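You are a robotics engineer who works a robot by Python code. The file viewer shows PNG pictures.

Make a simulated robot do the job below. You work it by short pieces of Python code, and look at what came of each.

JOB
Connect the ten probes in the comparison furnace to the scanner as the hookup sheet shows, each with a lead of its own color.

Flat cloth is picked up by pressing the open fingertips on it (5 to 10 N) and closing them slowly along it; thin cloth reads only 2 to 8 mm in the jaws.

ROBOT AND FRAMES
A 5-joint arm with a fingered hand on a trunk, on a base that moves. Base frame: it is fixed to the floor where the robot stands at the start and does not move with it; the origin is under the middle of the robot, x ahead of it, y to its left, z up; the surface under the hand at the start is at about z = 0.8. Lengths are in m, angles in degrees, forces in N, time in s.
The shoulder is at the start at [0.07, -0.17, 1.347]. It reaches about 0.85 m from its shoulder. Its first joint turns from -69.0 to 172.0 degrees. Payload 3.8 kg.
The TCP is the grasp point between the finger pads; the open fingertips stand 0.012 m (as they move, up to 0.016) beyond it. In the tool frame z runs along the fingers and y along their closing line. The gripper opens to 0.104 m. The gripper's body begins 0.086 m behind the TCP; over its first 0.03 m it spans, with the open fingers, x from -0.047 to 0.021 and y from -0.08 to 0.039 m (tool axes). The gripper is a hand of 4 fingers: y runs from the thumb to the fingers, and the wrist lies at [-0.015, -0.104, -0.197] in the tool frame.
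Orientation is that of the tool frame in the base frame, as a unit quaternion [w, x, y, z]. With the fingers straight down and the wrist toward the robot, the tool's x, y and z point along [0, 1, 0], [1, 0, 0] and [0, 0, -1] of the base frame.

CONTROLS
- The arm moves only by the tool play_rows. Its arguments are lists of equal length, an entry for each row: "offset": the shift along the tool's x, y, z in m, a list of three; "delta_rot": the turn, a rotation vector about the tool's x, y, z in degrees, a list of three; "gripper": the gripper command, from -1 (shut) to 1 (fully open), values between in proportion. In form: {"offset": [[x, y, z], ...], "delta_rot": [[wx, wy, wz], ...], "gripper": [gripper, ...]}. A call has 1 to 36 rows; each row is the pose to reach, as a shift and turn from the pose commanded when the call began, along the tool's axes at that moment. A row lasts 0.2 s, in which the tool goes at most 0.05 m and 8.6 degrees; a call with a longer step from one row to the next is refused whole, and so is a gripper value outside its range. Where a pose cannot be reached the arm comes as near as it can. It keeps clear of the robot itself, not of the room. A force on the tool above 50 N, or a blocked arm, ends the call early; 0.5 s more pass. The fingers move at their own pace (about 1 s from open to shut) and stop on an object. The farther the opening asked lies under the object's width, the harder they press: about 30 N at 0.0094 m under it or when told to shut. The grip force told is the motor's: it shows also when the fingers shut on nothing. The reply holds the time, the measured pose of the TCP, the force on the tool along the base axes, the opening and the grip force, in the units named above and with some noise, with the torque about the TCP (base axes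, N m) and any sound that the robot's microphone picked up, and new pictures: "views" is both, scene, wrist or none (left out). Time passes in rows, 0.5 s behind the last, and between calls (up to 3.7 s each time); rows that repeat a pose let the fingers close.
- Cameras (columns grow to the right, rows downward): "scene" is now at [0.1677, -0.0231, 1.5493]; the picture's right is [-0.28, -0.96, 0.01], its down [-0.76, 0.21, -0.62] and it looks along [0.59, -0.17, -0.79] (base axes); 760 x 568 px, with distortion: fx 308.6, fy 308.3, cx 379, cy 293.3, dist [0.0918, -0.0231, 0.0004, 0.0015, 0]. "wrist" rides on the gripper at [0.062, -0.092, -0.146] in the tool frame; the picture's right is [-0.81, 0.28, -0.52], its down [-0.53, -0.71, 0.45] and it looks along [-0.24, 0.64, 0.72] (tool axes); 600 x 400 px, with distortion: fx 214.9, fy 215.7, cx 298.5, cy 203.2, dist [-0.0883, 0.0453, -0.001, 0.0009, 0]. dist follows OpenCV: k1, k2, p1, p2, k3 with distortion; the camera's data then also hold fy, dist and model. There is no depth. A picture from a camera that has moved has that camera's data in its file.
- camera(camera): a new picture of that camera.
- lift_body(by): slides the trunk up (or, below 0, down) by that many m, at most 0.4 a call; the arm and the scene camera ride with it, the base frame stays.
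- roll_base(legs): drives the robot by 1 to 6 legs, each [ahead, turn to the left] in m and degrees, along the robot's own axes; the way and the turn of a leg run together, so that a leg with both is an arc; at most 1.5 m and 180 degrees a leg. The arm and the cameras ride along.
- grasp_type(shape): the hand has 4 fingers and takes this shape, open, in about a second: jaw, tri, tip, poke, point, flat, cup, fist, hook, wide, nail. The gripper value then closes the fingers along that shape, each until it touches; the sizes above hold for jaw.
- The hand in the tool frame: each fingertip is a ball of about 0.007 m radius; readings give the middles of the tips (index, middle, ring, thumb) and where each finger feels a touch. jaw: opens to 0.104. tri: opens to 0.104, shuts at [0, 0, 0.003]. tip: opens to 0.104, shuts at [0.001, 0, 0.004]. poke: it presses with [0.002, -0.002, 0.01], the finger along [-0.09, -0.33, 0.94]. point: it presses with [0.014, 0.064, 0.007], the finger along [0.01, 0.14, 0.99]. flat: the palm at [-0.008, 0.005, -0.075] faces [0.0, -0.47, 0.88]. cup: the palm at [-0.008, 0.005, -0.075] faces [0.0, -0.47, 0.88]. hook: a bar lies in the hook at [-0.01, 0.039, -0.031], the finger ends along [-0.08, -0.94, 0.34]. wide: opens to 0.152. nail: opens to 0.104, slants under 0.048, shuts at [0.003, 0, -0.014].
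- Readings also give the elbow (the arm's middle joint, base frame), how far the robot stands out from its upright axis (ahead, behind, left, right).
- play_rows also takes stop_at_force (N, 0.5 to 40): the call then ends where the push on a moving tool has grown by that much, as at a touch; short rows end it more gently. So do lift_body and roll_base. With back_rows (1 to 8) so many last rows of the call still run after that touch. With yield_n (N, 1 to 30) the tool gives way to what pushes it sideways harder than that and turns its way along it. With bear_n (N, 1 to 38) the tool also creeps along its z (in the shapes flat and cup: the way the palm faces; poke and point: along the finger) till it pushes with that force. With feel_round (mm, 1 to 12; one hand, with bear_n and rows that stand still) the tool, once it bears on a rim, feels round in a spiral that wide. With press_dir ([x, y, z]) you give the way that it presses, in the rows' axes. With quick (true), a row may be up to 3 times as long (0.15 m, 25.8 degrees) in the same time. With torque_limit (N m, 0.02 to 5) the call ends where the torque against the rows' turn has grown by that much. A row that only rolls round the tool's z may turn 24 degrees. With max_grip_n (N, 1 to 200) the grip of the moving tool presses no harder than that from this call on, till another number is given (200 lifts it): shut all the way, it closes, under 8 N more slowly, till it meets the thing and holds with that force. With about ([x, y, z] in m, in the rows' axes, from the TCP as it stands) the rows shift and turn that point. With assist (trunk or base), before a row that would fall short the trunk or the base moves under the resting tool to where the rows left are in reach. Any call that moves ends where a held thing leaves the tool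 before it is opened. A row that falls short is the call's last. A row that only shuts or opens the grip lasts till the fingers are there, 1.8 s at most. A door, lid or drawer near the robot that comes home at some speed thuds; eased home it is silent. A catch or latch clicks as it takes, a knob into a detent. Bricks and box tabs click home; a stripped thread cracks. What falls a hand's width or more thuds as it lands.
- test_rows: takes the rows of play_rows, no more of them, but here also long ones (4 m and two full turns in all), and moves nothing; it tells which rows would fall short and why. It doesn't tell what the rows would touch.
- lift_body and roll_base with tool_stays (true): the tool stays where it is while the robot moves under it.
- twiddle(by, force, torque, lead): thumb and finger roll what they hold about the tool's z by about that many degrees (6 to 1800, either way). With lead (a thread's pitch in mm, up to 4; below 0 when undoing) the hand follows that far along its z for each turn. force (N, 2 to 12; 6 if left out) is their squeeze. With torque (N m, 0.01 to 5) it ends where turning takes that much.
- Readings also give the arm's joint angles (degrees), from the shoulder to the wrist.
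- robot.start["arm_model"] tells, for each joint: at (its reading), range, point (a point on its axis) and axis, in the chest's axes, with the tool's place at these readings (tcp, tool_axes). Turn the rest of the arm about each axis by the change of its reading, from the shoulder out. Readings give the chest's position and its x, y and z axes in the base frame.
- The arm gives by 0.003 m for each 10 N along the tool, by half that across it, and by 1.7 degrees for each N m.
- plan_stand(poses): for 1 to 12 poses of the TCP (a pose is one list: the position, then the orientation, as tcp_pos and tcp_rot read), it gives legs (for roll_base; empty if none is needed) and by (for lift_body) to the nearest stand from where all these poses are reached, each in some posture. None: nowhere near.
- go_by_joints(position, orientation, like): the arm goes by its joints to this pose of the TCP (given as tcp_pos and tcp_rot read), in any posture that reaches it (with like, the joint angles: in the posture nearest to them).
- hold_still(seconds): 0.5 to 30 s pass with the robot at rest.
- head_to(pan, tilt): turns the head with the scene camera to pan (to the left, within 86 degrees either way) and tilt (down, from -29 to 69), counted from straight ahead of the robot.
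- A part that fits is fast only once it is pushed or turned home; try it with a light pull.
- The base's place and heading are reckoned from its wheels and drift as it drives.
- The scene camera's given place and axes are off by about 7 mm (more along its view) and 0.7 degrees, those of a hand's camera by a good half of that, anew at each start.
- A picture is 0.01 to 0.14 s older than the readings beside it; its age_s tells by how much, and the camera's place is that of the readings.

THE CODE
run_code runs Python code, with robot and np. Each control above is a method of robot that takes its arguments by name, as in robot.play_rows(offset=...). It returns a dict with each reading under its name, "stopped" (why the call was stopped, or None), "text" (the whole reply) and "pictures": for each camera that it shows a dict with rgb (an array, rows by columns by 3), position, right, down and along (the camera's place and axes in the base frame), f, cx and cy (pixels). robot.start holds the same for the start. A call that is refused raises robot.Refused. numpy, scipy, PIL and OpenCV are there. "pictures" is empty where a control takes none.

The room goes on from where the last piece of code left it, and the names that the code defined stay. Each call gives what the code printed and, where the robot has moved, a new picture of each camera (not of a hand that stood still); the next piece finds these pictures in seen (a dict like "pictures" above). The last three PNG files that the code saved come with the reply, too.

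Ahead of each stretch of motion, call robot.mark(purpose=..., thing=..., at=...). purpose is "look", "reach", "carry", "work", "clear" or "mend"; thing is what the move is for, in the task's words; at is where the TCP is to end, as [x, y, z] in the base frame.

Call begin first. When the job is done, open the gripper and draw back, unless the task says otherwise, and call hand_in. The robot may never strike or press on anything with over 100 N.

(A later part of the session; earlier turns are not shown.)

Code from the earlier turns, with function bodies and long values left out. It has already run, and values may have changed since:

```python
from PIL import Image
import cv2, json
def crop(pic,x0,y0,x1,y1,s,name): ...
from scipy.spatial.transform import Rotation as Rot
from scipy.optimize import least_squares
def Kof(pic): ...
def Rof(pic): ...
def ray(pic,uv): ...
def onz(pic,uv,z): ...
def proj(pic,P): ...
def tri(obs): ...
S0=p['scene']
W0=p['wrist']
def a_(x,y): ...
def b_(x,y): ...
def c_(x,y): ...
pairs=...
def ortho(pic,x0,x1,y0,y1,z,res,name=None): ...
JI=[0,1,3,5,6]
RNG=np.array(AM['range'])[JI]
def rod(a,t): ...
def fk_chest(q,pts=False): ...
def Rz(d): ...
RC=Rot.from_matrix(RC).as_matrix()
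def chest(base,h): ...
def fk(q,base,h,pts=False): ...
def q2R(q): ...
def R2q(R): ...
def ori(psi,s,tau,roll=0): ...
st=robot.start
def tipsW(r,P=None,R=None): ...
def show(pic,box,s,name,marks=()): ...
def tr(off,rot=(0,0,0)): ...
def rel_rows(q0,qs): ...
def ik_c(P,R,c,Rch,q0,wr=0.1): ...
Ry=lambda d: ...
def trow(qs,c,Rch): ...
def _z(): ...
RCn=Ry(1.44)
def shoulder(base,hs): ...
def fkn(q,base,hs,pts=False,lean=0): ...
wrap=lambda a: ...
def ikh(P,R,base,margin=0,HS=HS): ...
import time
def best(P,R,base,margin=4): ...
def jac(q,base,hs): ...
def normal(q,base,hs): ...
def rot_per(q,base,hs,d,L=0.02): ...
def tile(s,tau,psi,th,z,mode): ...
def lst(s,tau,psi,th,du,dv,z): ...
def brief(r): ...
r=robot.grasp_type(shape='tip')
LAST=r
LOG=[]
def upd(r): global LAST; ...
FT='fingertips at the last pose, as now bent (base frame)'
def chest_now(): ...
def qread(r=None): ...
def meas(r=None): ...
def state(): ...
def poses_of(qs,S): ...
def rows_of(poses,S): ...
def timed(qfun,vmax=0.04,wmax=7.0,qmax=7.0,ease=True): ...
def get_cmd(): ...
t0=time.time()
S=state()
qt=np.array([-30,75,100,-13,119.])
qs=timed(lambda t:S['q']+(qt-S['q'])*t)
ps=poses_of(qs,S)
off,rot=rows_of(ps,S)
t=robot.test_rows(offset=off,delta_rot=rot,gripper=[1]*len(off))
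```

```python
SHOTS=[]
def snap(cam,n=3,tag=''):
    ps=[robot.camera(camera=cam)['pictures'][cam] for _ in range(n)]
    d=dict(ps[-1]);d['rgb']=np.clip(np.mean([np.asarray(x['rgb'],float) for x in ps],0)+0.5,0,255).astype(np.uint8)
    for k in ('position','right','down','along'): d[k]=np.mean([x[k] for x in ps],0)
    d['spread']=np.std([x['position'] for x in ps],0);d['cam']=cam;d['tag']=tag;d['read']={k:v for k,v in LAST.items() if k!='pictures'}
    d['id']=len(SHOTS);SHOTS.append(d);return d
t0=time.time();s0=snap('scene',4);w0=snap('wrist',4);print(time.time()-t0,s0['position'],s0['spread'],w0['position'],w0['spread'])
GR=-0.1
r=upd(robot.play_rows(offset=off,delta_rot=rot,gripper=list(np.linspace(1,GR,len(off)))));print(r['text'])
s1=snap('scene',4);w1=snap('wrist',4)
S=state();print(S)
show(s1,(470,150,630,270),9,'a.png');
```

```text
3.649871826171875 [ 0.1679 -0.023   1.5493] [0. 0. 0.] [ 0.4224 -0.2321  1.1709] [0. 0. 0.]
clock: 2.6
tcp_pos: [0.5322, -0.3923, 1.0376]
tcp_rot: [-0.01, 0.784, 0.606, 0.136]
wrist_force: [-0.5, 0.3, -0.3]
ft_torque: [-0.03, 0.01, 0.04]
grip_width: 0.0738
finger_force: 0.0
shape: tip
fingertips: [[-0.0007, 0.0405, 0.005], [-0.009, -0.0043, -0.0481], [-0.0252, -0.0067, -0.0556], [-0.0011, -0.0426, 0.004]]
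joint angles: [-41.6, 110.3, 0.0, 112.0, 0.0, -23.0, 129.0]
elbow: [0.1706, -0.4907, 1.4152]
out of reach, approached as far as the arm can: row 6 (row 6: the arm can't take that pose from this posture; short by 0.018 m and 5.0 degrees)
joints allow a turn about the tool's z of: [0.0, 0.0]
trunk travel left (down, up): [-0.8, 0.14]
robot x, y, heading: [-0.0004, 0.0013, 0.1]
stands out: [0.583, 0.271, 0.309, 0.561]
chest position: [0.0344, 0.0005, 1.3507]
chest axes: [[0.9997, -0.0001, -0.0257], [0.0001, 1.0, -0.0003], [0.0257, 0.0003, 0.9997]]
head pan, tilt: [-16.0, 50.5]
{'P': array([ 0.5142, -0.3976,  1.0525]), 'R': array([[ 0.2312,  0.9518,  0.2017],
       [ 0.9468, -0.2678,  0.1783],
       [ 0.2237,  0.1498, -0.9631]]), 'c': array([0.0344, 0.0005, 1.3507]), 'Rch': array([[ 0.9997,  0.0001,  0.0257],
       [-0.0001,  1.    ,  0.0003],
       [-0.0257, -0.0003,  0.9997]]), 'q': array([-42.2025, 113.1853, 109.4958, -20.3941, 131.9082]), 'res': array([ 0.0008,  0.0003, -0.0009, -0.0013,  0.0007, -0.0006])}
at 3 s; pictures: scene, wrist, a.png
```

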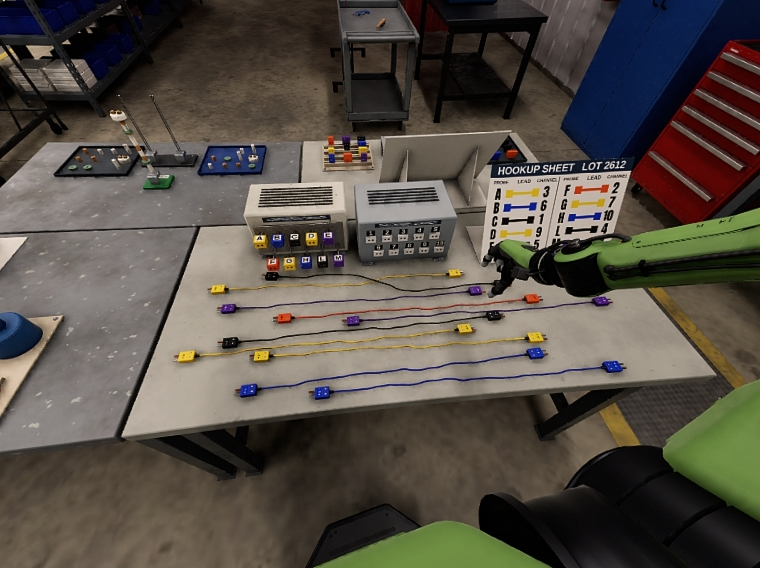

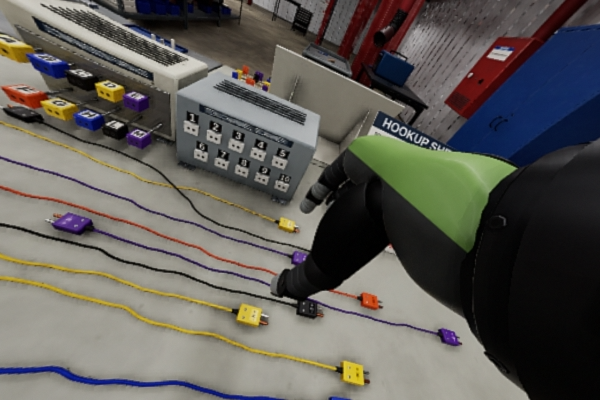

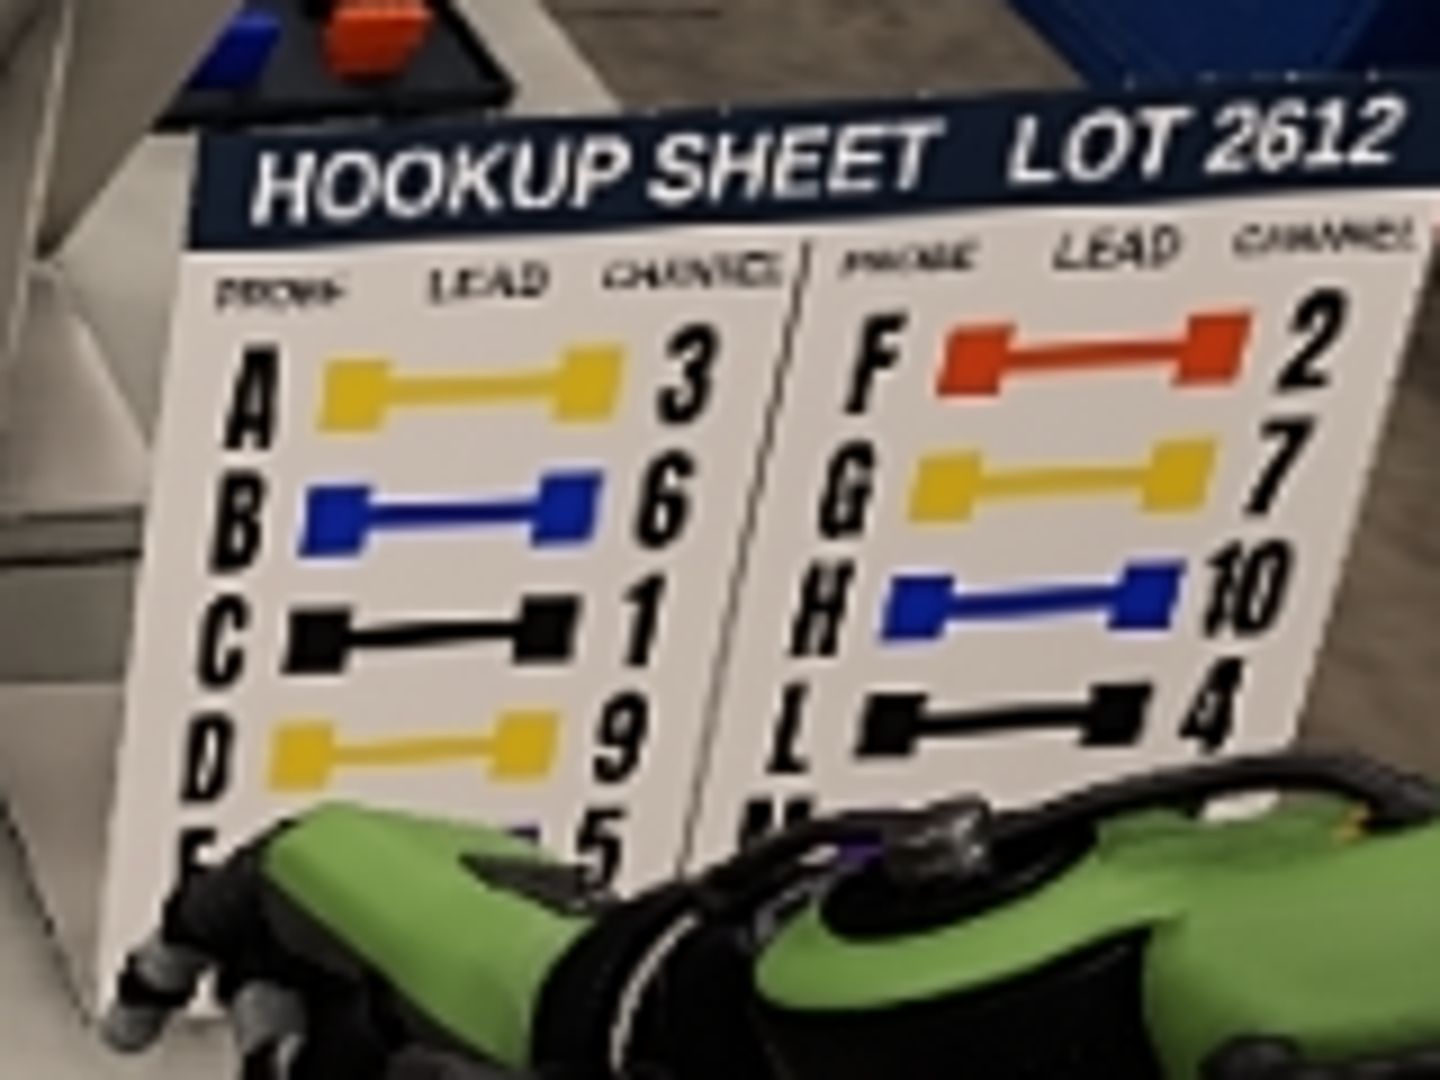

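```python
def true_chest(r):
    P,R=meas(r);p1,R1=fk_chest(qread(r));Rch=R@R1.T;return P-Rch@p1,Rch
for rr in (st,s0['read'],LAST):
    c,Rch=true_chest(rr);print(c,Rot.from_matrix(Rch@RCn.T).as_rotvec(degrees=True),'elbow',c+Rch@fk_chest(qread(rr),True)[2][2],rr['elbow'],'nom elbow',np.array(rr['chest position'])+RCn@fk_chest(qread(rr),True)[2][2])
print(tr((0,0,0))['text'])
ct,Rt=true_chest(LAST)
for name,c,Rch in (('nominal',S['c'],S['Rch']),('true',ct,Rt)):
    q,res=ik_c(S['P'],S['R'],c,Rch,S['q'],wr=1);print(name,q,res)
    S2=dict(S,c=c,Rch=Rch)
    qs=timed(lambda t:q+(qt-q)*t);off,rot=rows_of(poses_of(qs,S2),S)
    print(robot.test_rows(offset=off,delta_rot=rot,gripper=[0]*len(off))['text'].split('\n')[0])
for o in ([0,0,.005],[0,0,-.005],[0,0,.01],[0,0,-.01],[0,.01,0],[0,-.01,0],[.01,0,0],[-.01,0,0]):
    print(o,tr(o)['text'][:130].split('\n')[0])
print(normal(S['q'],(0,0,0),1.3466))
```

```text
[ 0.0697 -0.0022  1.3542] [ 0.1047  1.4879 -0.04  ] elbow [ 0.3284 -0.3927  1.4813] [0.2885, -0.3898, 1.4853] nom elbow [ 0.2898 -0.391   1.4852]
[ 0.0691 -0.0002  1.3545] [ 0.0245  1.5139 -0.038 ] elbow [ 0.3291 -0.3883  1.4837] [0.2918, -0.3873, 1.4886] nom elbow [ 0.2912 -0.3887  1.4868]
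[ 0.0702 -0.0007  1.3553] [0.0491 1.5347 0.009 ] elbow [ 0.2084 -0.4883  1.4157] [0.1706, -0.4907, 1.4152] nom elbow [ 0.1709 -0.4871  1.4152]
every row is in reach
fingertips at the last pose, as now bent (base frame): [[0.554, -0.408, 1.054], [0.498, -0.414, 1.096], [0.49, -0.43, 1.099], [0.475, -0.386, 1.042]]
nominal [-43.1969 114.8889 109.0251 -20.1729 133.6527] [ 0.0022  0.0007 -0.0025 -0.0004  0.0002 -0.0002]
every row is in reach
true [-41.4799 109.357  112.6669 -23.8374 128.0722] [ 0.0146  0.0062 -0.017  -0.0024  0.0006 -0.0006]
would fall short: row 1, 2, 3, 4, 5, 6, 7 (row 1: the arm can't take that pose from this posture; short by 0.022 m and 2.0 degrees; no clear posture reaches the last pose from here; with assist the robot looks for a place from which the rows are in reach)
[0, 0, 0.005] would fall short: row 1 (row 1: the arm can't take that pose from this posture; short by 0.003 m and 0.0 degrees; another posture 
[0, 0, -0.005] would fall short: row 1 (row 1: the arm can't take that pose from this posture; short by 0.006 m and 0.0 degrees; the last pose is
[0, 0, 0.01] would fall short: row 1 (row 1: the arm can't take that pose from this posture; short by 0.008 m and 0.0 degrees; no clear posture
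[0, 0, -0.01] would fall short: row 1 (row 1: the arm can't take that pose from this posture; short by 0.011 m and 0.0 degrees; no clear posture
[0, 0.01, 0] would fall short: row 1 (row 1: the arm can't take that pose from this posture; short by 0.006 m and 0.0 degrees; another posture 
[0, -0.01, 0] would fall short: row 1 (row 1: the arm can't take that pose from this posture; short by 0.008 m and 0.0 degrees; no clear posture
[0.01, 0, 0] every row is in reach
[-0.01, 0, 0] every row is in reach
(array([-0.6473, -0.2095,  0.7206, -0.0176,  0.1294, -0.028 ]), np.float64(0.16631601990792858))
at 3 s; pictures: scene, wrist
```

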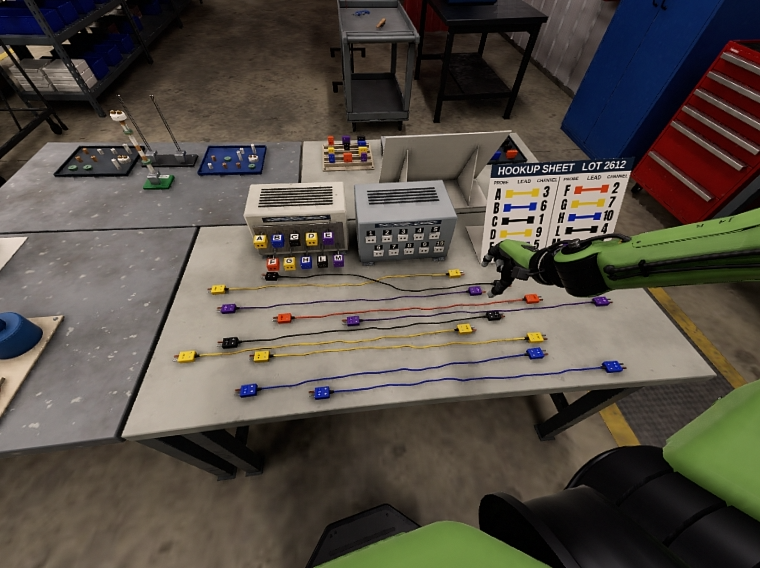

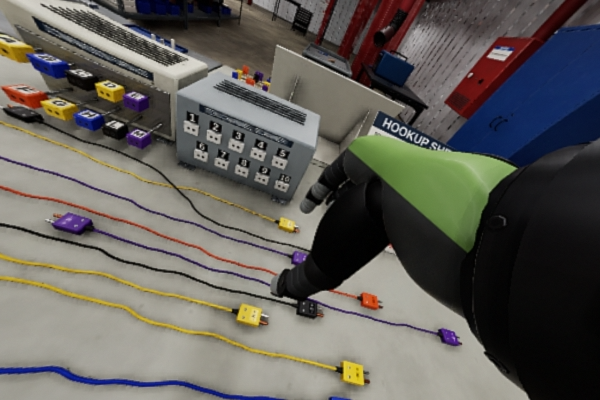

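```python
def okrows(poses,S):
    off,rot=rows_of(poses,S);t=robot.test_rows(offset=off,delta_rot=rot,gripper=[0]*len(off))
    return t.get('would fall short')
Sn=dict(S,c=np.array(st['chest position']),Rch=RC)
q0,res=ik_c(S['P'],S['R'],Sn['c'],Sn['Rch'],S['q'],wr=1);print(q0,res)
n,_=normal(q0,(0,0,0),1.3466);nn=n[:3]/np.linalg.norm(n[:3])
t0=time.time()
for d in np.arange(-0.008,0.0081,0.001):
    print(round(d,4),(okrows([(S['P']+d*nn,S['R'])],S) or 'ok')[:100])
print(time.time()-t0)
for frac in (0.3,1.0):
    qe=q0+(qt-q0)*frac
    qs=timed(lambda t:q0+(qe-q0)*t);ps=poses_of(qs,Sn)
    n,_=normal(qe,(0,0,0),1.3466);nn=n[:3]/np.linalg.norm(n[:3]);print(n)
    print(frac,[(round(d*1000),(okrows(ps+[(ps[-1][0]+d*nn,ps[-1][1])],S) or 'ok')[:6]) for d in np.arange(-0.008,0.0081,0.001)])
```

```text
[-43.248  115.0766 109.2309 -20.4086 133.8171] [ 0.002   0.0007 -0.0024 -0.0004  0.0002 -0.0002]
-0.008 row 1 (row 1: the arm can't take that pose from this posture; short by 0.007 m and 0.0 degrees; no c
-0.007 row 1 (row 1: the arm can't take that pose from this posture; short by 0.006 m and 0.0 degrees; no c
-0.006 row 1 (row 1: the arm can't take that pose from this posture; short by 0.005 m and 0.0 degrees; no c
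-0.005 row 1 (row 1: the arm can't take that pose from this posture; short by 0.004 m and 0.0 degrees; no c
-0.004 ok
-0.003 ok
-0.002 ok
-0.001 ok
0.0 ok
0.001 ok
0.002 ok
0.003 row 1 (row 1: the arm can't take that pose from this posture; short by 0.004 m and 0.0 degrees; no c
0.004 row 1 (row 1: the arm can't take that pose from this posture; short by 0.005 m and 0.0 degrees; no c
0.005 row 1 (row 1: the arm can't take that pose from this posture; short by 0.006 m and 0.0 degrees; the 
0.006 row 1 (row 1: the arm can't take that pose from this posture; short by 0.007 m and 0.0 degrees; the 
0.007 row 1 (row 1: the arm can't take that pose from this posture; short by 0.008 m and 0.0 degrees; the 
0.008 row 1 (row 1: the arm can't take that pose from this posture; short by 0.009 m and 0.0 degrees; the 
3.140148162841797
[-0.7282 -0.1748  0.6593  0.0031  0.0669 -0.0048]
0.3 [(-8, 'row 5 '), (-7, 'row 5 '), (-6, 'row 5 '), (-5, 'row 5 '), (-4, 'row 5 '), (-3, 'row 5 '), (-2, 'row 5 '), (-1, 'ok'), (0, 'ok'), (1, 'ok'), (2, 'ok'), (3, 'ok'), (4, 'ok'), (5, 'row 5 '), (6, 'row 5 '), (7, 'row 5 '), (8, 'row 5 ')]
[ 0.8738  0.0632 -0.4663  0.0199  0.1174  0.0284]
1.0 [(-8, 'row 9 '), (-7, 'row 9 '), (-6, 'row 9 '), (-5, 'row 9 '), (-4, 'row 9 '), (-3, 'ok'), (-2, 'ok'), (-1, 'ok'), (0, 'ok'), (1, 'ok'), (2, 'ok'), (3, 'row 9 '), (4, 'row 9 '), (5, 'row 9 '), (6, 'row 9 '), (7, 'row 9 '), (8, 'row 9 ')]
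at 3 s; pictures: scene, wrist
```

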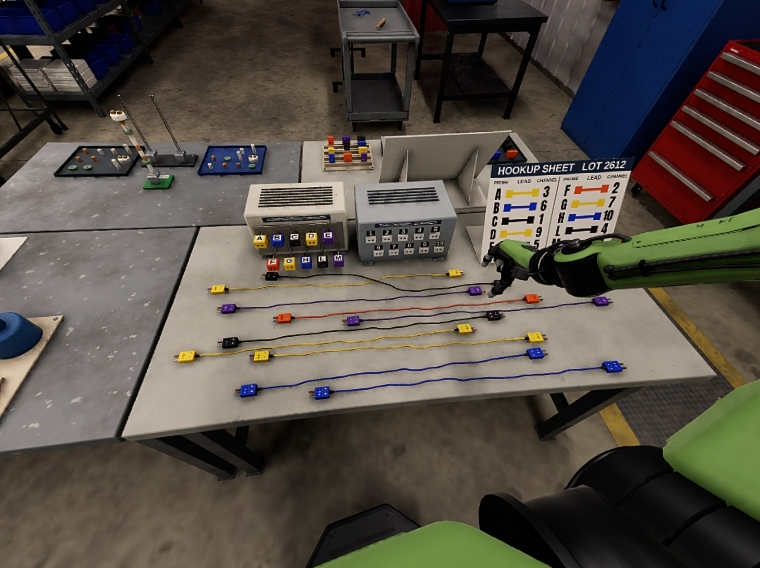

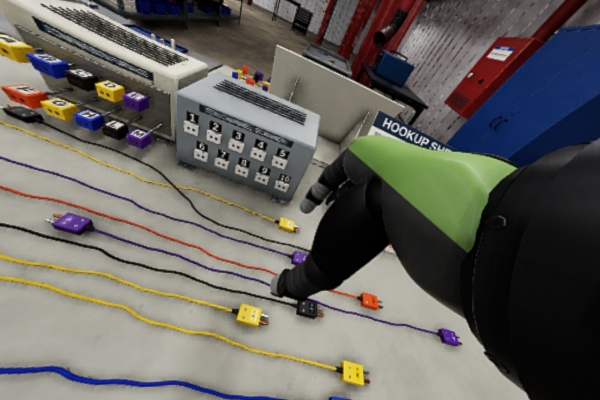

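```python
import re
def failing(poses,S):
    w=okrows(poses,S)
    if not w: return set()
    m=re.match(r'row ([\d, ]+)',w);return set(int(x) for x in m.group(1).replace(' ','').split(',') if x)
def band(qe,S,Sn,q0,npath=9,lo=-0.0078,hi=0.0078,nprobe=27):
    ps=poses_of([q0+(qe-q0)*t for t in np.linspace(0,1,npath+1)[1:]],Sn)
    n,_=normal(qe,(0,0,0),1.3466);nn=n[:3]/np.linalg.norm(n[:3])
    ds=np.linspace(lo,hi,nprobe)
    f=failing(ps+[(ps[-1][0]+d*nn,ps[-1][1]) for d in ds],S)
    ok=[d for i,d in enumerate(ds) if npath+1+i not in f]
    return ok,n,ps[-1],nn,f
rng=np.random.default_rng(0)
cent=[[-38,64,96,-13,119],[-12,49,74,-69,150],[-5,47,53,-63,150],[-33,37,74,6,91],[-36,49,51,31,104],[-39,76,83,-18,47],[-32,62,56,6,32],[-4,43,76,-90,66],[-29,40,82,-84,83],[-48,114,90,-15,77],[-45,110,110,-20,130]]
DATA=[];t0=time.time()
for k in range(66):
    qe=np.clip(np.array(cent[k%11])+rng.normal(0,8,5),RNG[:,0]+6,RNG[:,1]-6)
    ok,n,pose,nn,f=band(qe,S,Sn,q0)
    if ok: DATA.append((qe,min(ok),max(ok),len(ok),n,pose,nn))
    print(np.round(qe).astype(int),(round(min(ok)*1e3,1),round(max(ok)*1e3,1),len(ok)) if ok else None,round(np.linalg.norm(n[3:])/np.linalg.norm(n[:3]),2),[x for x in f if x<10])
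print(time.time()-t0)
```

```text
[-37  63 101 -12 115] (np.float64(-4.2), np.float64(4.2), 14) 0.21 []
[ -9  59  82 -75 140] (np.float64(-6.6), np.float64(6.0), 22) 0.41 []
[-10  47  34 -65 140] (np.float64(-4.2), np.float64(5.4), 17) 0.27 []
[-39  33  71   9  99] (np.float64(-7.8), np.float64(7.8), 27) 0.59 []
[-37  60  46  34 111] (np.float64(-4.8), np.float64(3.6), 15) 0.22 []
[-38  70  76 -22  49] (np.float64(-6.0), np.float64(7.2), 23) 0.37 []
[-40  60  55  10  34] (np.float64(-5.4), np.float64(4.2), 17) 0.25 []
[ -1  38  75 -84  78] (np.float64(-7.8), np.float64(7.8), 27) 0.51 []
[-39  52  93 -78  85] (np.float64(-7.8), np.float64(7.8), 27) 0.46 []
[-51 126 106  -1  88] (np.float64(-3.0), np.float64(3.6), 12) 0.12 []
[-42 100 110 -15 120] (np.float64(-3.0), np.float64(2.4), 10) 0.03 []
[-35  67 102 -22 114] (np.float64(-4.2), np.float64(4.2), 15) 0.23 []
[-15  40  88 -73 153] (np.float64(-7.8), np.float64(7.8), 27) 0.55 []
[ -7  60  64 -58 132] (np.float64(-7.2), np.float64(7.2), 25) 0.43 []
[-33  42  82   1 106] (np.float64(-7.8), np.float64(7.8), 27) 0.45 []
[-47  44  58  31 120] (np.float64(-5.4), np.float64(4.8), 18) 0.32 []
[-37  71  80 -27  37] (np.float64(-6.6), np.float64(7.2), 24) 0.4 []
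[-27  67  66   0  46] (np.float64(-4.8), np.float64(4.2), 16) 0.24 []
[ -6  56  73 -96  68] (np.float64(-6.0), np.float64(5.4), 20) 0.35 []
[-21  41  77 -95  72] (np.float64(-7.2), np.float64(7.2), 25) 0.46 []
[-44 122  89 -24  84] (np.float64(-7.8), np.float64(7.8), 27) 0.4 []
[-55 104 115 -38 133] (np.float64(-4.2), np.float64(3.6), 14) 0.16 []
[-43  65  95 -11 125] (np.float64(-4.2), np.float64(4.2), 14) 0.21 []
[-18  60  80 -62 159] (np.float64(-7.8), np.float64(7.8), 27) 0.49 []
[  1  54  54 -74 149] (np.float64(-6.0), np.float64(4.8), 19) 0.33 []
[-39  26  76   1  83] (np.float64(-7.8), np.float64(7.8), 27) 0.84 []
[-44  51  54  42 104] (np.float64(-5.4), np.float64(4.2), 17) 0.26 []
[-31  87  92 -37  57] (np.float64(-3.0), np.float64(3.6), 12) 0.16 []
[-29  65  59   9  35] (np.float64(-4.8), np.float64(3.0), 14) 0.22 []
[ -7  28  75 -96  75] (np.float64(-7.8), np.float64(7.8), 27) 0.56 []
[-31  41  75 -88  83] (np.float64(-7.2), np.float64(7.8), 26) 0.47 []
[-60 116  89 -24  58] (np.float64(-6.0), np.float64(4.8), 19) 0.33 []
[-41 108 106 -22 145] (np.float64(-3.0), np.float64(3.6), 12) 0.13 []
[-38  65  84   0 126] (np.float64(-4.2), np.float64(3.0), 13) 0.2 []
[ -3  49  81 -66 155] (np.float64(-7.8), np.float64(7.8), 27) 0.54 []
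[ -6  35  61 -78 148] (np.float64(-7.8), np.float64(7.8), 27) 0.52 []
[-35  29  79   4  88] (np.float64(-7.8), np.float64(7.8), 27) 0.7 []
[-32  45  62  34 100] (np.float64(-6.0), np.float64(4.2), 18) 0.31 []
[-55  66  92 -18  45] (np.float64(-5.4), np.float64(4.8), 18) 0.29 []
[-19  52  51   2  37] (np.float64(-7.8), np.float64(7.2), 26) 0.4 []
[ -9  38  63 -84  72] (np.float64(-7.8), np.float64(7.8), 27) 0.48 []
[-33  41  72 -88  94] (np.float64(-7.8), np.float64(7.8), 27) 0.46 []
[-47 132  84 -10  75] (np.float64(-7.8), np.float64(7.8), 27) 0.41 []
[-40 110 106 -27 155] (np.float64(-4.2), np.float64(3.6), 14) 0.19 []
[-39  48  91  -8 115] (np.float64(-7.2), np.float64(7.8), 26) 0.39 []
[ -1  57  73 -73 142] (np.float64(-6.6), np.float64(6.0), 22) 0.4 []
[-11  35  63 -50 140] (np.float64(-7.8), np.float64(7.8), 27) 0.67 []
[-42  23  66 -19  82] (np.float64(-7.8), np.float64(7.8), 27) 0.89 []
[-26  46  58  27 118] (np.float64(-6.0), np.float64(4.2), 18) 0.32 []
[-37  73 103 -21  37] (np.float64(-3.6), np.float64(3.0), 12) 0.18 []
[-30  62  65  -1  38] (np.float64(-6.0), np.float64(4.8), 19) 0.3 []
[  3  38  77 -97  85] (np.float64(-7.8), np.float64(7.8), 27) 0.48 []
[-35  36  73 -87  83] (np.float64(-7.8), np.float64(7.8), 27) 0.51 []
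[-42 109  89 -26  70] (np.float64(-4.8), np.float64(4.2), 16) 0.26 []
[-23 118 104 -31 122] (np.float64(-5.4), np.float64(6.0), 20) 0.32 []
[-38  64  90 -23 130] (np.float64(-6.0), np.float64(5.4), 20) 0.34 []
[ -8  46  72 -73 127] (np.float64(-7.8), np.float64(7.8), 27) 0.48 []
[ -4  38  45 -68 156] (np.float64(-6.6), np.float64(6.0), 22) 0.42 []
[-42  26  79  12  83] (np.float64(-7.8), np.float64(7.8), 27) 0.69 []
[-32  47  53  21 111] (np.float64(-6.0), np.float64(4.8), 19) 0.33 []
[-29  81  87 -48  49] (np.float64(-7.8), np.float64(7.8), 27) 0.71 []
[-32  61  51   6  35] (np.float64(-5.4), np.float64(4.2), 17) 0.27 []
[ -6  39  86 -99  74] (np.float64(-7.8), np.float64(7.8), 27) 0.47 []
[-28  34  80 -91  88] (np.float64(-7.8), np.float64(7.8), 27) 0.52 []
[-45 110  81 -13  85] (np.float64(-3.0), np.float64(3.6), 12) 0.17 []
[-46 113 107 -19 128] (np.float64(-3.6), np.float64(3.6), 13) 0.14 []
19.002461194992065
at 3 s; pictures: scene, wrist
```

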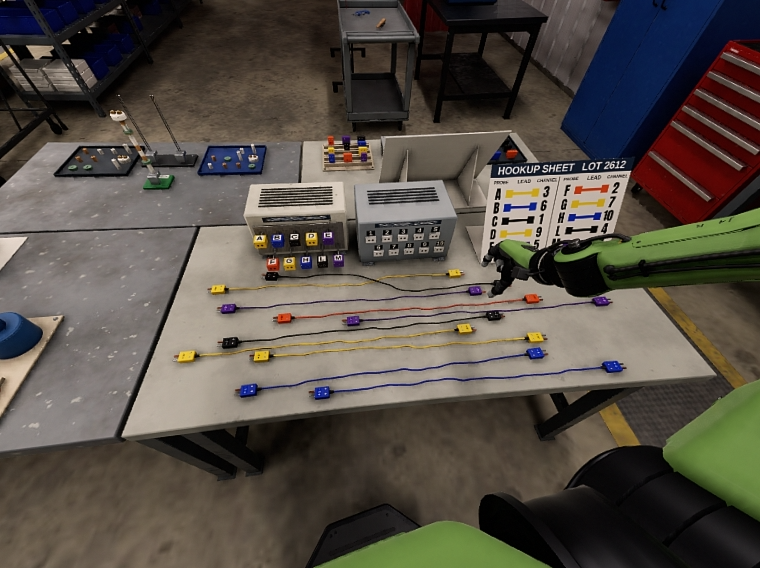

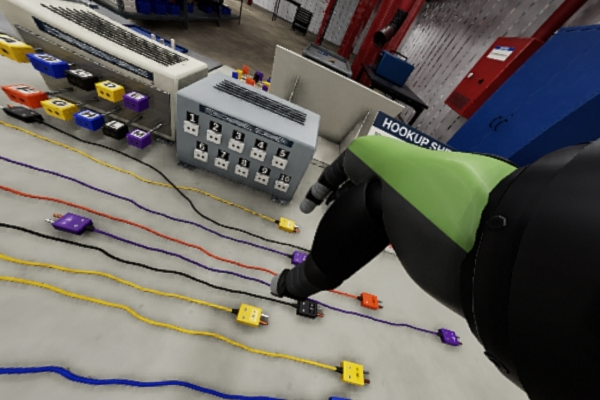

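```python
qs0=np.array([-52.6682,143.7448,116.4197,-26.1636,143.7558])
for frac in np.arange(0.1,1.01,0.1):
    qe=qs0+(qt-qs0)*frac;out=[]
    for npath in (2,9):
        ok,n,pose,nn,f=band(qe,S,Sn,q0,npath=npath)
        sg=np.sign(nn[2]);ok=np.array(ok)*sg
        out.append((round(ok.min()*1e3,1),round(ok.max()*1e3,1),[x for x in f if x<=npath]))
    print(round(frac,1),np.round(qe),np.round(n*sg,2),[(float(a),float(b),c) for a,b,c in out])
```

```text
0.1 [-50. 137. 115. -25. 141.] [-0.4  -0.21  0.83 -0.16  0.25 -0.14] [(-6.0, 6.6, []), (-5.4, 6.0, [])]
0.2 [-48. 130. 113. -24. 139.] [-0.47 -0.21  0.81 -0.1   0.22 -0.1 ] [(-4.8, 4.8, []), (-5.4, 4.8, [])]
0.3 [-46. 123. 111. -22. 136.] [-0.55 -0.21  0.78 -0.06  0.19 -0.07] [(-3.6, 4.2, []), (-4.8, 4.8, [])]
0.4 [-44. 116. 110. -21. 134.] [-0.62 -0.21  0.74 -0.03  0.15 -0.04] [(-3.0, 3.6, []), (-3.6, 3.6, [])]
0.5 [-41. 109. 108. -20. 131.] [-0.68 -0.2   0.7  -0.01  0.11 -0.02] [(-2.4, 3.6, []), (-3.0, 3.6, [])]
0.6 [-39. 102. 107. -18. 129.] [-0.73 -0.18  0.66  0.    0.06 -0.  ] [(-2.4, 2.4, []), (-2.4, 3.6, [])]
0.7 [-37.  96. 105. -17. 126.] [-0.78 -0.15  0.61  0.01  0.02  0.  ] [(-2.4, 2.4, []), (-2.4, 3.6, [])]
0.8 [-35.  89. 103. -16. 124.] [-0.82 -0.13  0.56  0.   -0.03  0.  ] [(-2.4, 3.0, []), (-2.4, 3.6, [])]
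0.9 [-32.  82. 102. -14. 121.] [-0.85 -0.1   0.51 -0.01 -0.07 -0.01] [(-2.4, 3.0, [2]), (-2.4, 3.6, [])]
1.0 [-30.  75. 100. -13. 119.] [-0.87 -0.06  0.47 -0.02 -0.12 -0.03] [(-3.0, 3.6, [2]), (-2.4, 3.6, [])]
at 3 s; pictures: scene, wrist
```

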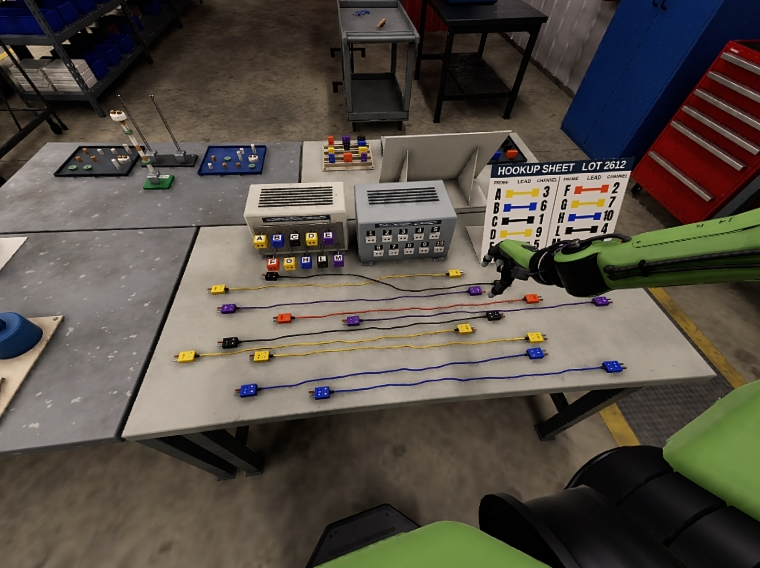

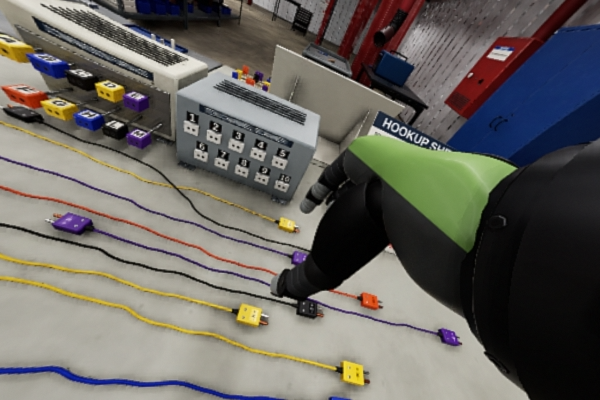

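```python
n,_=normal(q0,(0,0,0),1.3466);nn=n[:3]/np.linalg.norm(n[:3]);nn*=np.sign(nn[2])
Pm_=poses_of([q0],Sn)[0]
print('cmd rel. to my manifold',(S['P']-Pm_[0])@nn)
for label,hold in (('cmd',(S['P'],S['R'])),('mine',Pm_),('mine+5',(Pm_[0]+0.005*nn,Pm_[1]))):
  for N in (1,5,15,34):
    res=[d for d in np.arange(-7,10,1.0) if N+1 not in failing([hold]*N+[(Pm_[0]+d*1e-3*nn,Pm_[1])],S)]
    print(label,N,min(res),max(res),sorted(failing([hold]*N,S)))
# slow ramps
for sg in (1,-1):
    ds=3+sg*np.arange(36)*0.35
    f=failing([(Pm_[0]+d*1e-3*nn,Pm_[1]) for d in ds],S);print(sg,ds[min(f)-1] if f else None,sorted(f))
```

```text
cmd rel. to my manifold 0.003227539583748899
cmd 1 -1.0 5.0 []
cmd 5 0.0 5.0 []
cmd 15 -1.0 5.0 []
cmd 34 -1.0 5.0 []
mine 1 -1.0 4.0 []
mine 5 -1.0 5.0 []
mine 15 -1.0 4.0 []
mine 34 -2.0 4.0 []
mine+5 1 -1.0 5.0 []
mine+5 5 -1.0 5.0 []
mine+5 15 -1.0 5.0 []
mine+5 34 -2.0 5.0 []
1 5.1 [7, 8, 9, 10, 11, 12, 13, 14, 15, 16, 17, 18, 19, 20, 21, 22, 23, 24, 25, 26, 27, 28, 29, 30, 31, 32, 33, 34, 35, 36]
-1 -3.3 [19, 20, 22, 23, 24, 25, 26, 27, 28, 29, 30, 31, 32, 33, 34, 35, 36]
at 3 s; pictures: scene, wrist
```

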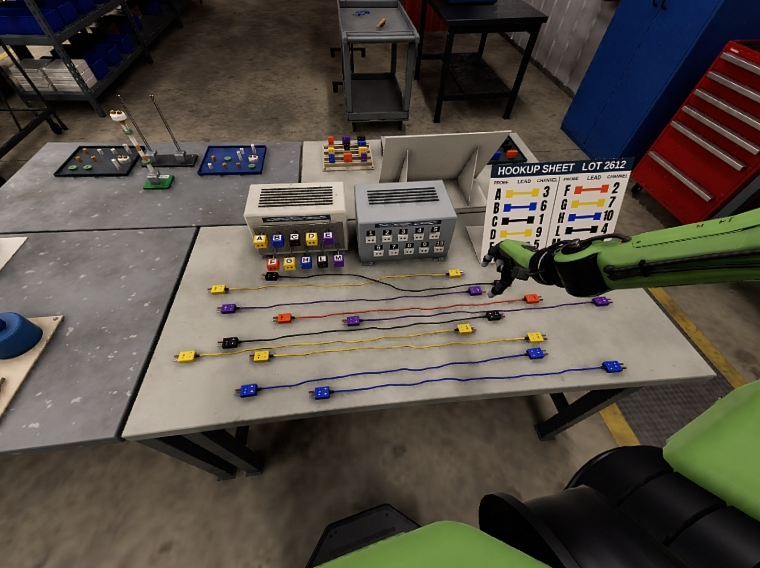

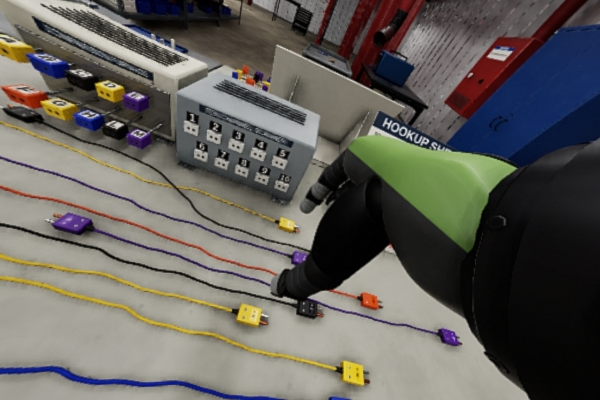

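```python
show(w1,(165,95,305,205),10,'a.png');show(w1,(0,25,170,155),8,'b.png')
im=np.hstack([show(w1,(230,295,280,335),12,None),show(w1,(330,355,380,395),12,None)]);im2=np.hstack([show(w1,(45,203,95,243),12,None),show(w1,(345,281,395,321),12,None)])
Image.fromarray(np.vstack([im,im2])).save('c.png')
```

```text
at 3 s; pictures: a.png, b.png, c.png
```

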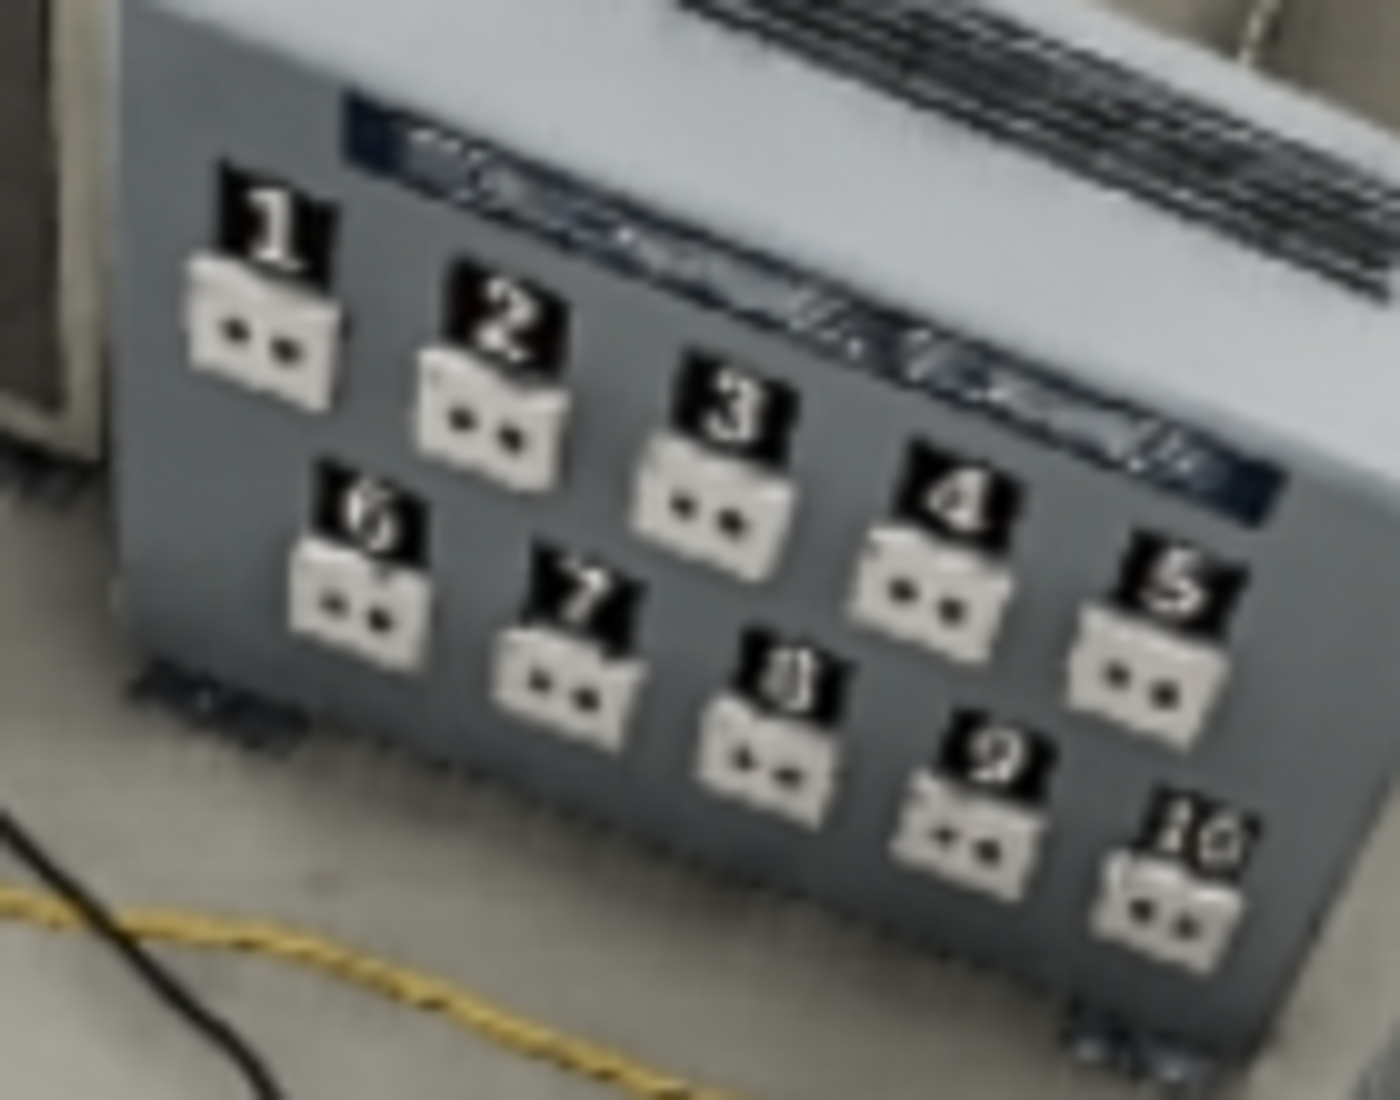

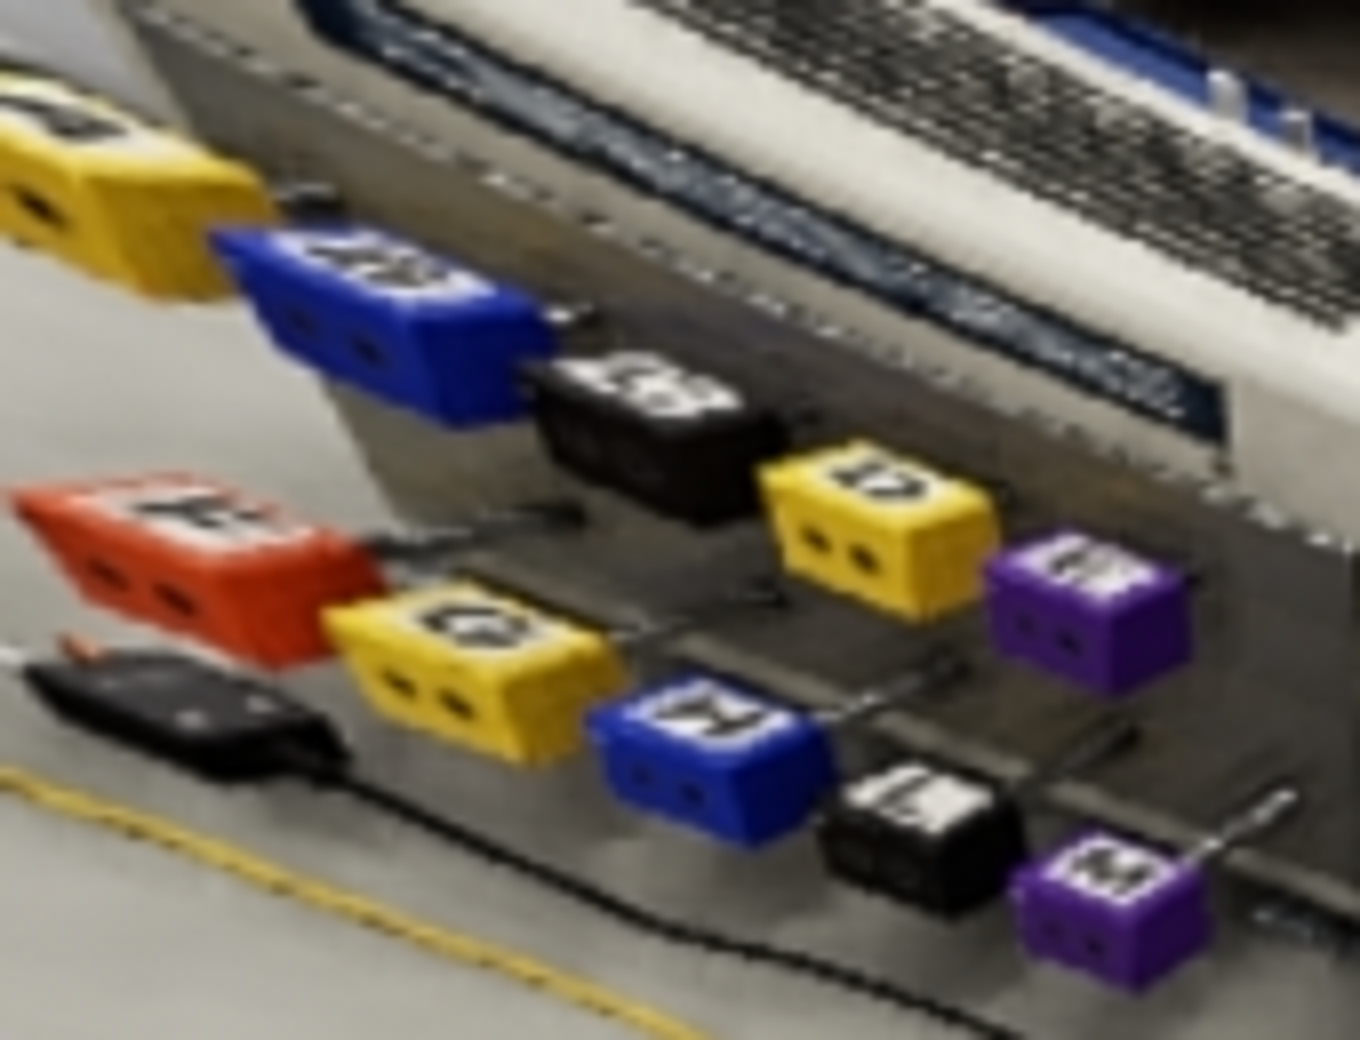

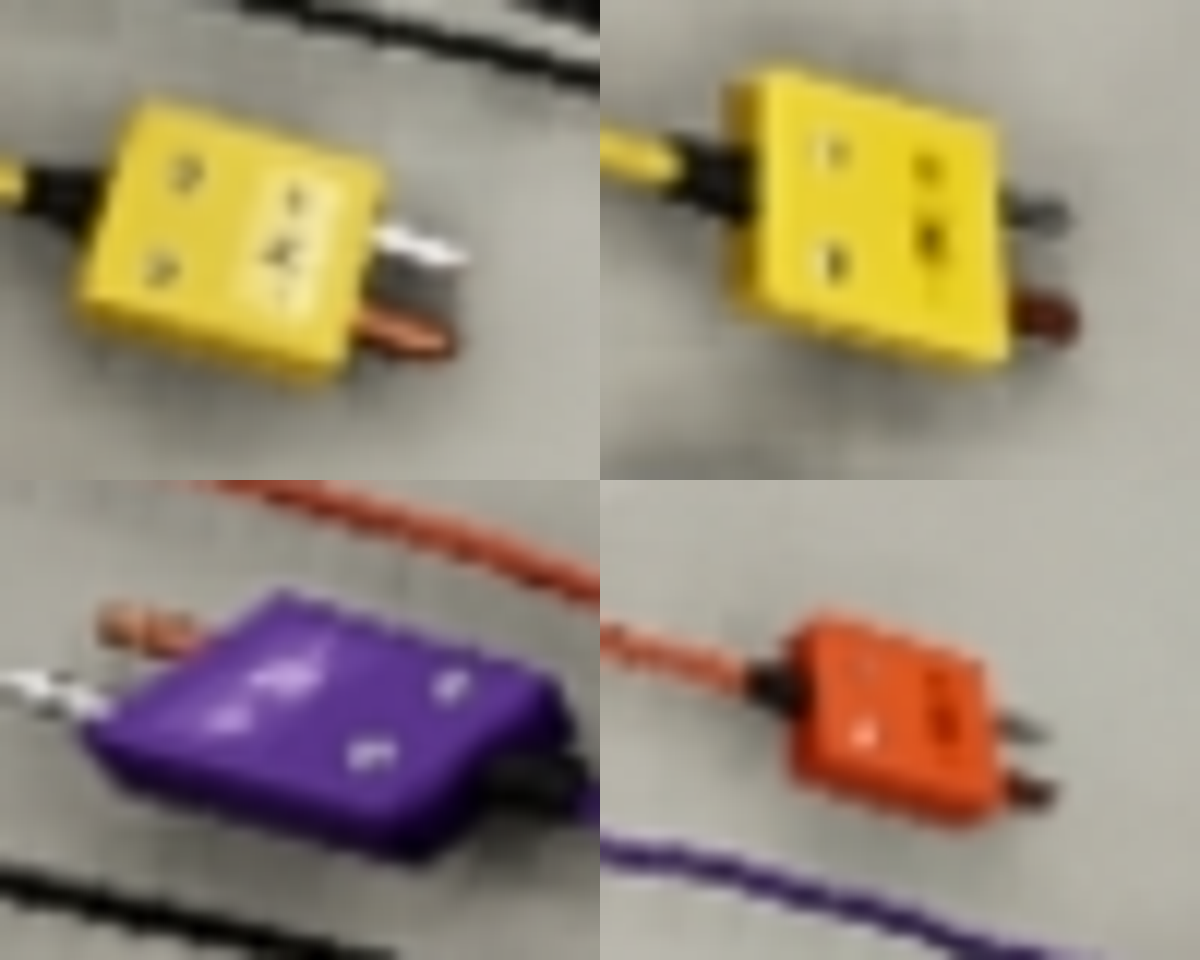

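```python
NAMES_S=[str(i) for i in range(1,11)];NAMES_F=list('ABCDEFGHLM')
# world = table frame (u into table, v left); W2B: pose of odometry frame in it
G=dict(sx=0.884,sy=-0.147,syaw=0.,szu=0.908,szl=0.845,pitch=0.05,soff=-0.025,sdl=0.0,fx=0.886,fy=0.183,fyaw=0.,fzu=0.908,fzl=0.845,foff=-0.025,fdl=-0.04,hs=0.0111)
def sock(name,G):
    if name in NAMES_S:
        i=int(name)-1;low=i>=5;R=Rz(G['syaw'])
        return np.array([G['sx'],G['sy'],G['szl'] if low else G['szu']])+R@np.array([G['sdl']*low,-(i%5-2)*G['pitch']+G['soff']*low,0]),R
    i=NAMES_F.index(name);low=i>=5;R=Rz(G['fyaw'])
    return np.array([G['fx'],G['fy'],G['fzl'] if low else G['fzu']])+R@np.array([G['fdl']*low,-(i%5-2)*G['pitch']+G['foff']*low,0]),R
CE={'wrist':np.zeros(6),'scene':np.zeros(6)}
def fix(pic,odo=(0,0,10.),ce=None):
    ce=CE[pic['cam']] if ce is None else ce
    R=Rof(pic);R=Rot.from_matrix(R).as_matrix();o=pic['position']+R@ce[:3];R=R@Rot.from_rotvec(np.radians(ce[3:])).as_matrix()
    Q=Rz(odo[2]);o=Q@o+np.array([odo[0],odo[1],0]);R=Q@R
    return dict(pic,position=o,right=R[:,0],down=R[:,1],along=R[:,2])
def warp(pic,O,ex,ey,nx,ny,res):
    a=(np.arange(nx)-(nx-1)/2)*res;b=(np.arange(ny)-(ny-1)/2)*res;A,B=np.meshgrid(a,b)
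    uv=proj(pic,O+A.reshape(-1,1)*ex+B.reshape(-1,1)*ey).reshape(ny,nx,2).astype(np.float32)
    return cv2.remap(pic['rgb'],uv[...,0],uv[...,1],cv2.INTER_CUBIC)
def zc(o,s,x,y): return (o[0]+(x+.5)/s-.5,o[1]+(y+.5)/s-.5)
OBS=[]
for k,(a,b) in {'1':((237,329),(286,348)),'2':((462,417),(511,437)),'3':((683,505),(733,521)),'4':((902,589),(950,608)),'5':((1119,675),(1164,692)),'6':((335,602),(378,617)),'7':((541,681),(587,697)),'8':((742,759),(788,774)),'9':((944,835),(988,850)),'10':((1143,910),(1186,925))}.items():
    OBS.append((w1,k,np.array(zc((165,95),10,*np.mean([a,b],0)))))
for k,(a,b) in {'B':((302,322),(366,350)),'D':((818,541),(864,557)),'E':((1026,624),(1068,639)),'F':((107,574),(174,599)),'G':((400,684),(455,706)),'H':((643,776),(692,794)),'M':((1056,931),(1094,945))}.items():
    OBS.append((w1,k,np.array(zc((0,25),8,*np.mean([a,b],0)))))
W0['cam']='wrist';S0['cam']='scene'
for k,(a,c) in pairs.items():
    if a: OBS+= [(S0,k,np.array(a_(*a))),(W0,k,np.array(c_(*c)))]
GK=['sx','sy','syaw','szu','szl','pitch','soff','fx','fy','fyaw','fzu','fzl','foff','fdl']
def ba(OBS,verbose=True):
    global G
    x0=np.r_[[G[k] for k in GK],CE['wrist'],CE['scene']];n=len(GK)
    def f(x):
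        g=dict(G,**dict(zip(GK,x[:n])));ce={'wrist':x[n:n+6],'scene':x[n+6:n+12]};cache={};r=[]
        for pic,k,uv in OBS:
            if id(pic) not in cache: cache[id(pic)]=fix(pic,ce=ce[pic['cam']])
            r.append((proj(cache[id(pic)],sock(k,g)[0])-uv)/0.2)
        return np.r_[np.ravel(r),ce['wrist']/np.r_[[.0025]*3,[.25]*3],ce['scene']/np.r_[.004,.004,.006,[.4]*3]]
    s=least_squares(f,x0,x_scale='jac',loss='soft_l1');x=s.x;sd=np.sqrt(np.diag(np.linalg.inv(s.jac.T@s.jac)))
    G.update(zip(GK,x[:n]));CE['wrist']=x[n:n+6];CE['scene']=x[n+6:n+12]
    if verbose: print({k:(round(float(v),4),round(float(e),4)) for k,v,e in zip(GK,x,sd)},CE,'rms px',np.sqrt(np.mean(s.fun[:-12]**2))*0.2)
ba(OBS)
def faces(pic,odo=(0,0,10.),names=NAMES_S+NAMES_F):
    pf=fix(pic,odo);ims=[]
    for k in names:
        O,R=sock(k,G);im=warp(pf,O,-R[:,1],-R[:,2],150,120,0.0003).copy()
        for sx in (-1,1): cv2.drawMarker(im,(int(round(74.5+sx*G['hs']/2/0.0003)),60),(0,255,0),cv2.MARKER_CROSS,7,1)
        ims.append(im)
    return np.vstack([np.hstack(ims[i:i+10]) for i in range(0,len(ims),10)])
Image.fromarray(np.vstack([faces(x) for x in (w0,w1,s1)])).save('a.png')
```

```text
{'sx': (0.8841, 0.0074), 'sy': (-0.1482, 0.0026), 'syaw': (0.1202, 0.4031), 'szu': (0.9031, 0.0026), 'szl': (0.8429, 0.003), 'pitch': (0.0504, 0.0006), 'soff': (-0.0246, 0.0004), 'fx': (0.8853, 0.0074), 'fy': (0.1838, 0.0056), 'fyaw': (0.375, 0.3306), 'fzu': (0.904, 0.003), 'fzl': (0.8442, 0.0034), 'foff': (-0.0252, 0.0007), 'fdl': (-0.0405, 0.0007)} {'wrist': array([-0.0039,  0.0014,  0.0013, -0.2505, -0.1582,  0.2372]), 'scene': array([-0.0009, -0.0001, -0.0113, -0.1357,  0.2705, -0.42  ])} rms px 0.1677914679521295
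at 3 s; pictures: a.png
```

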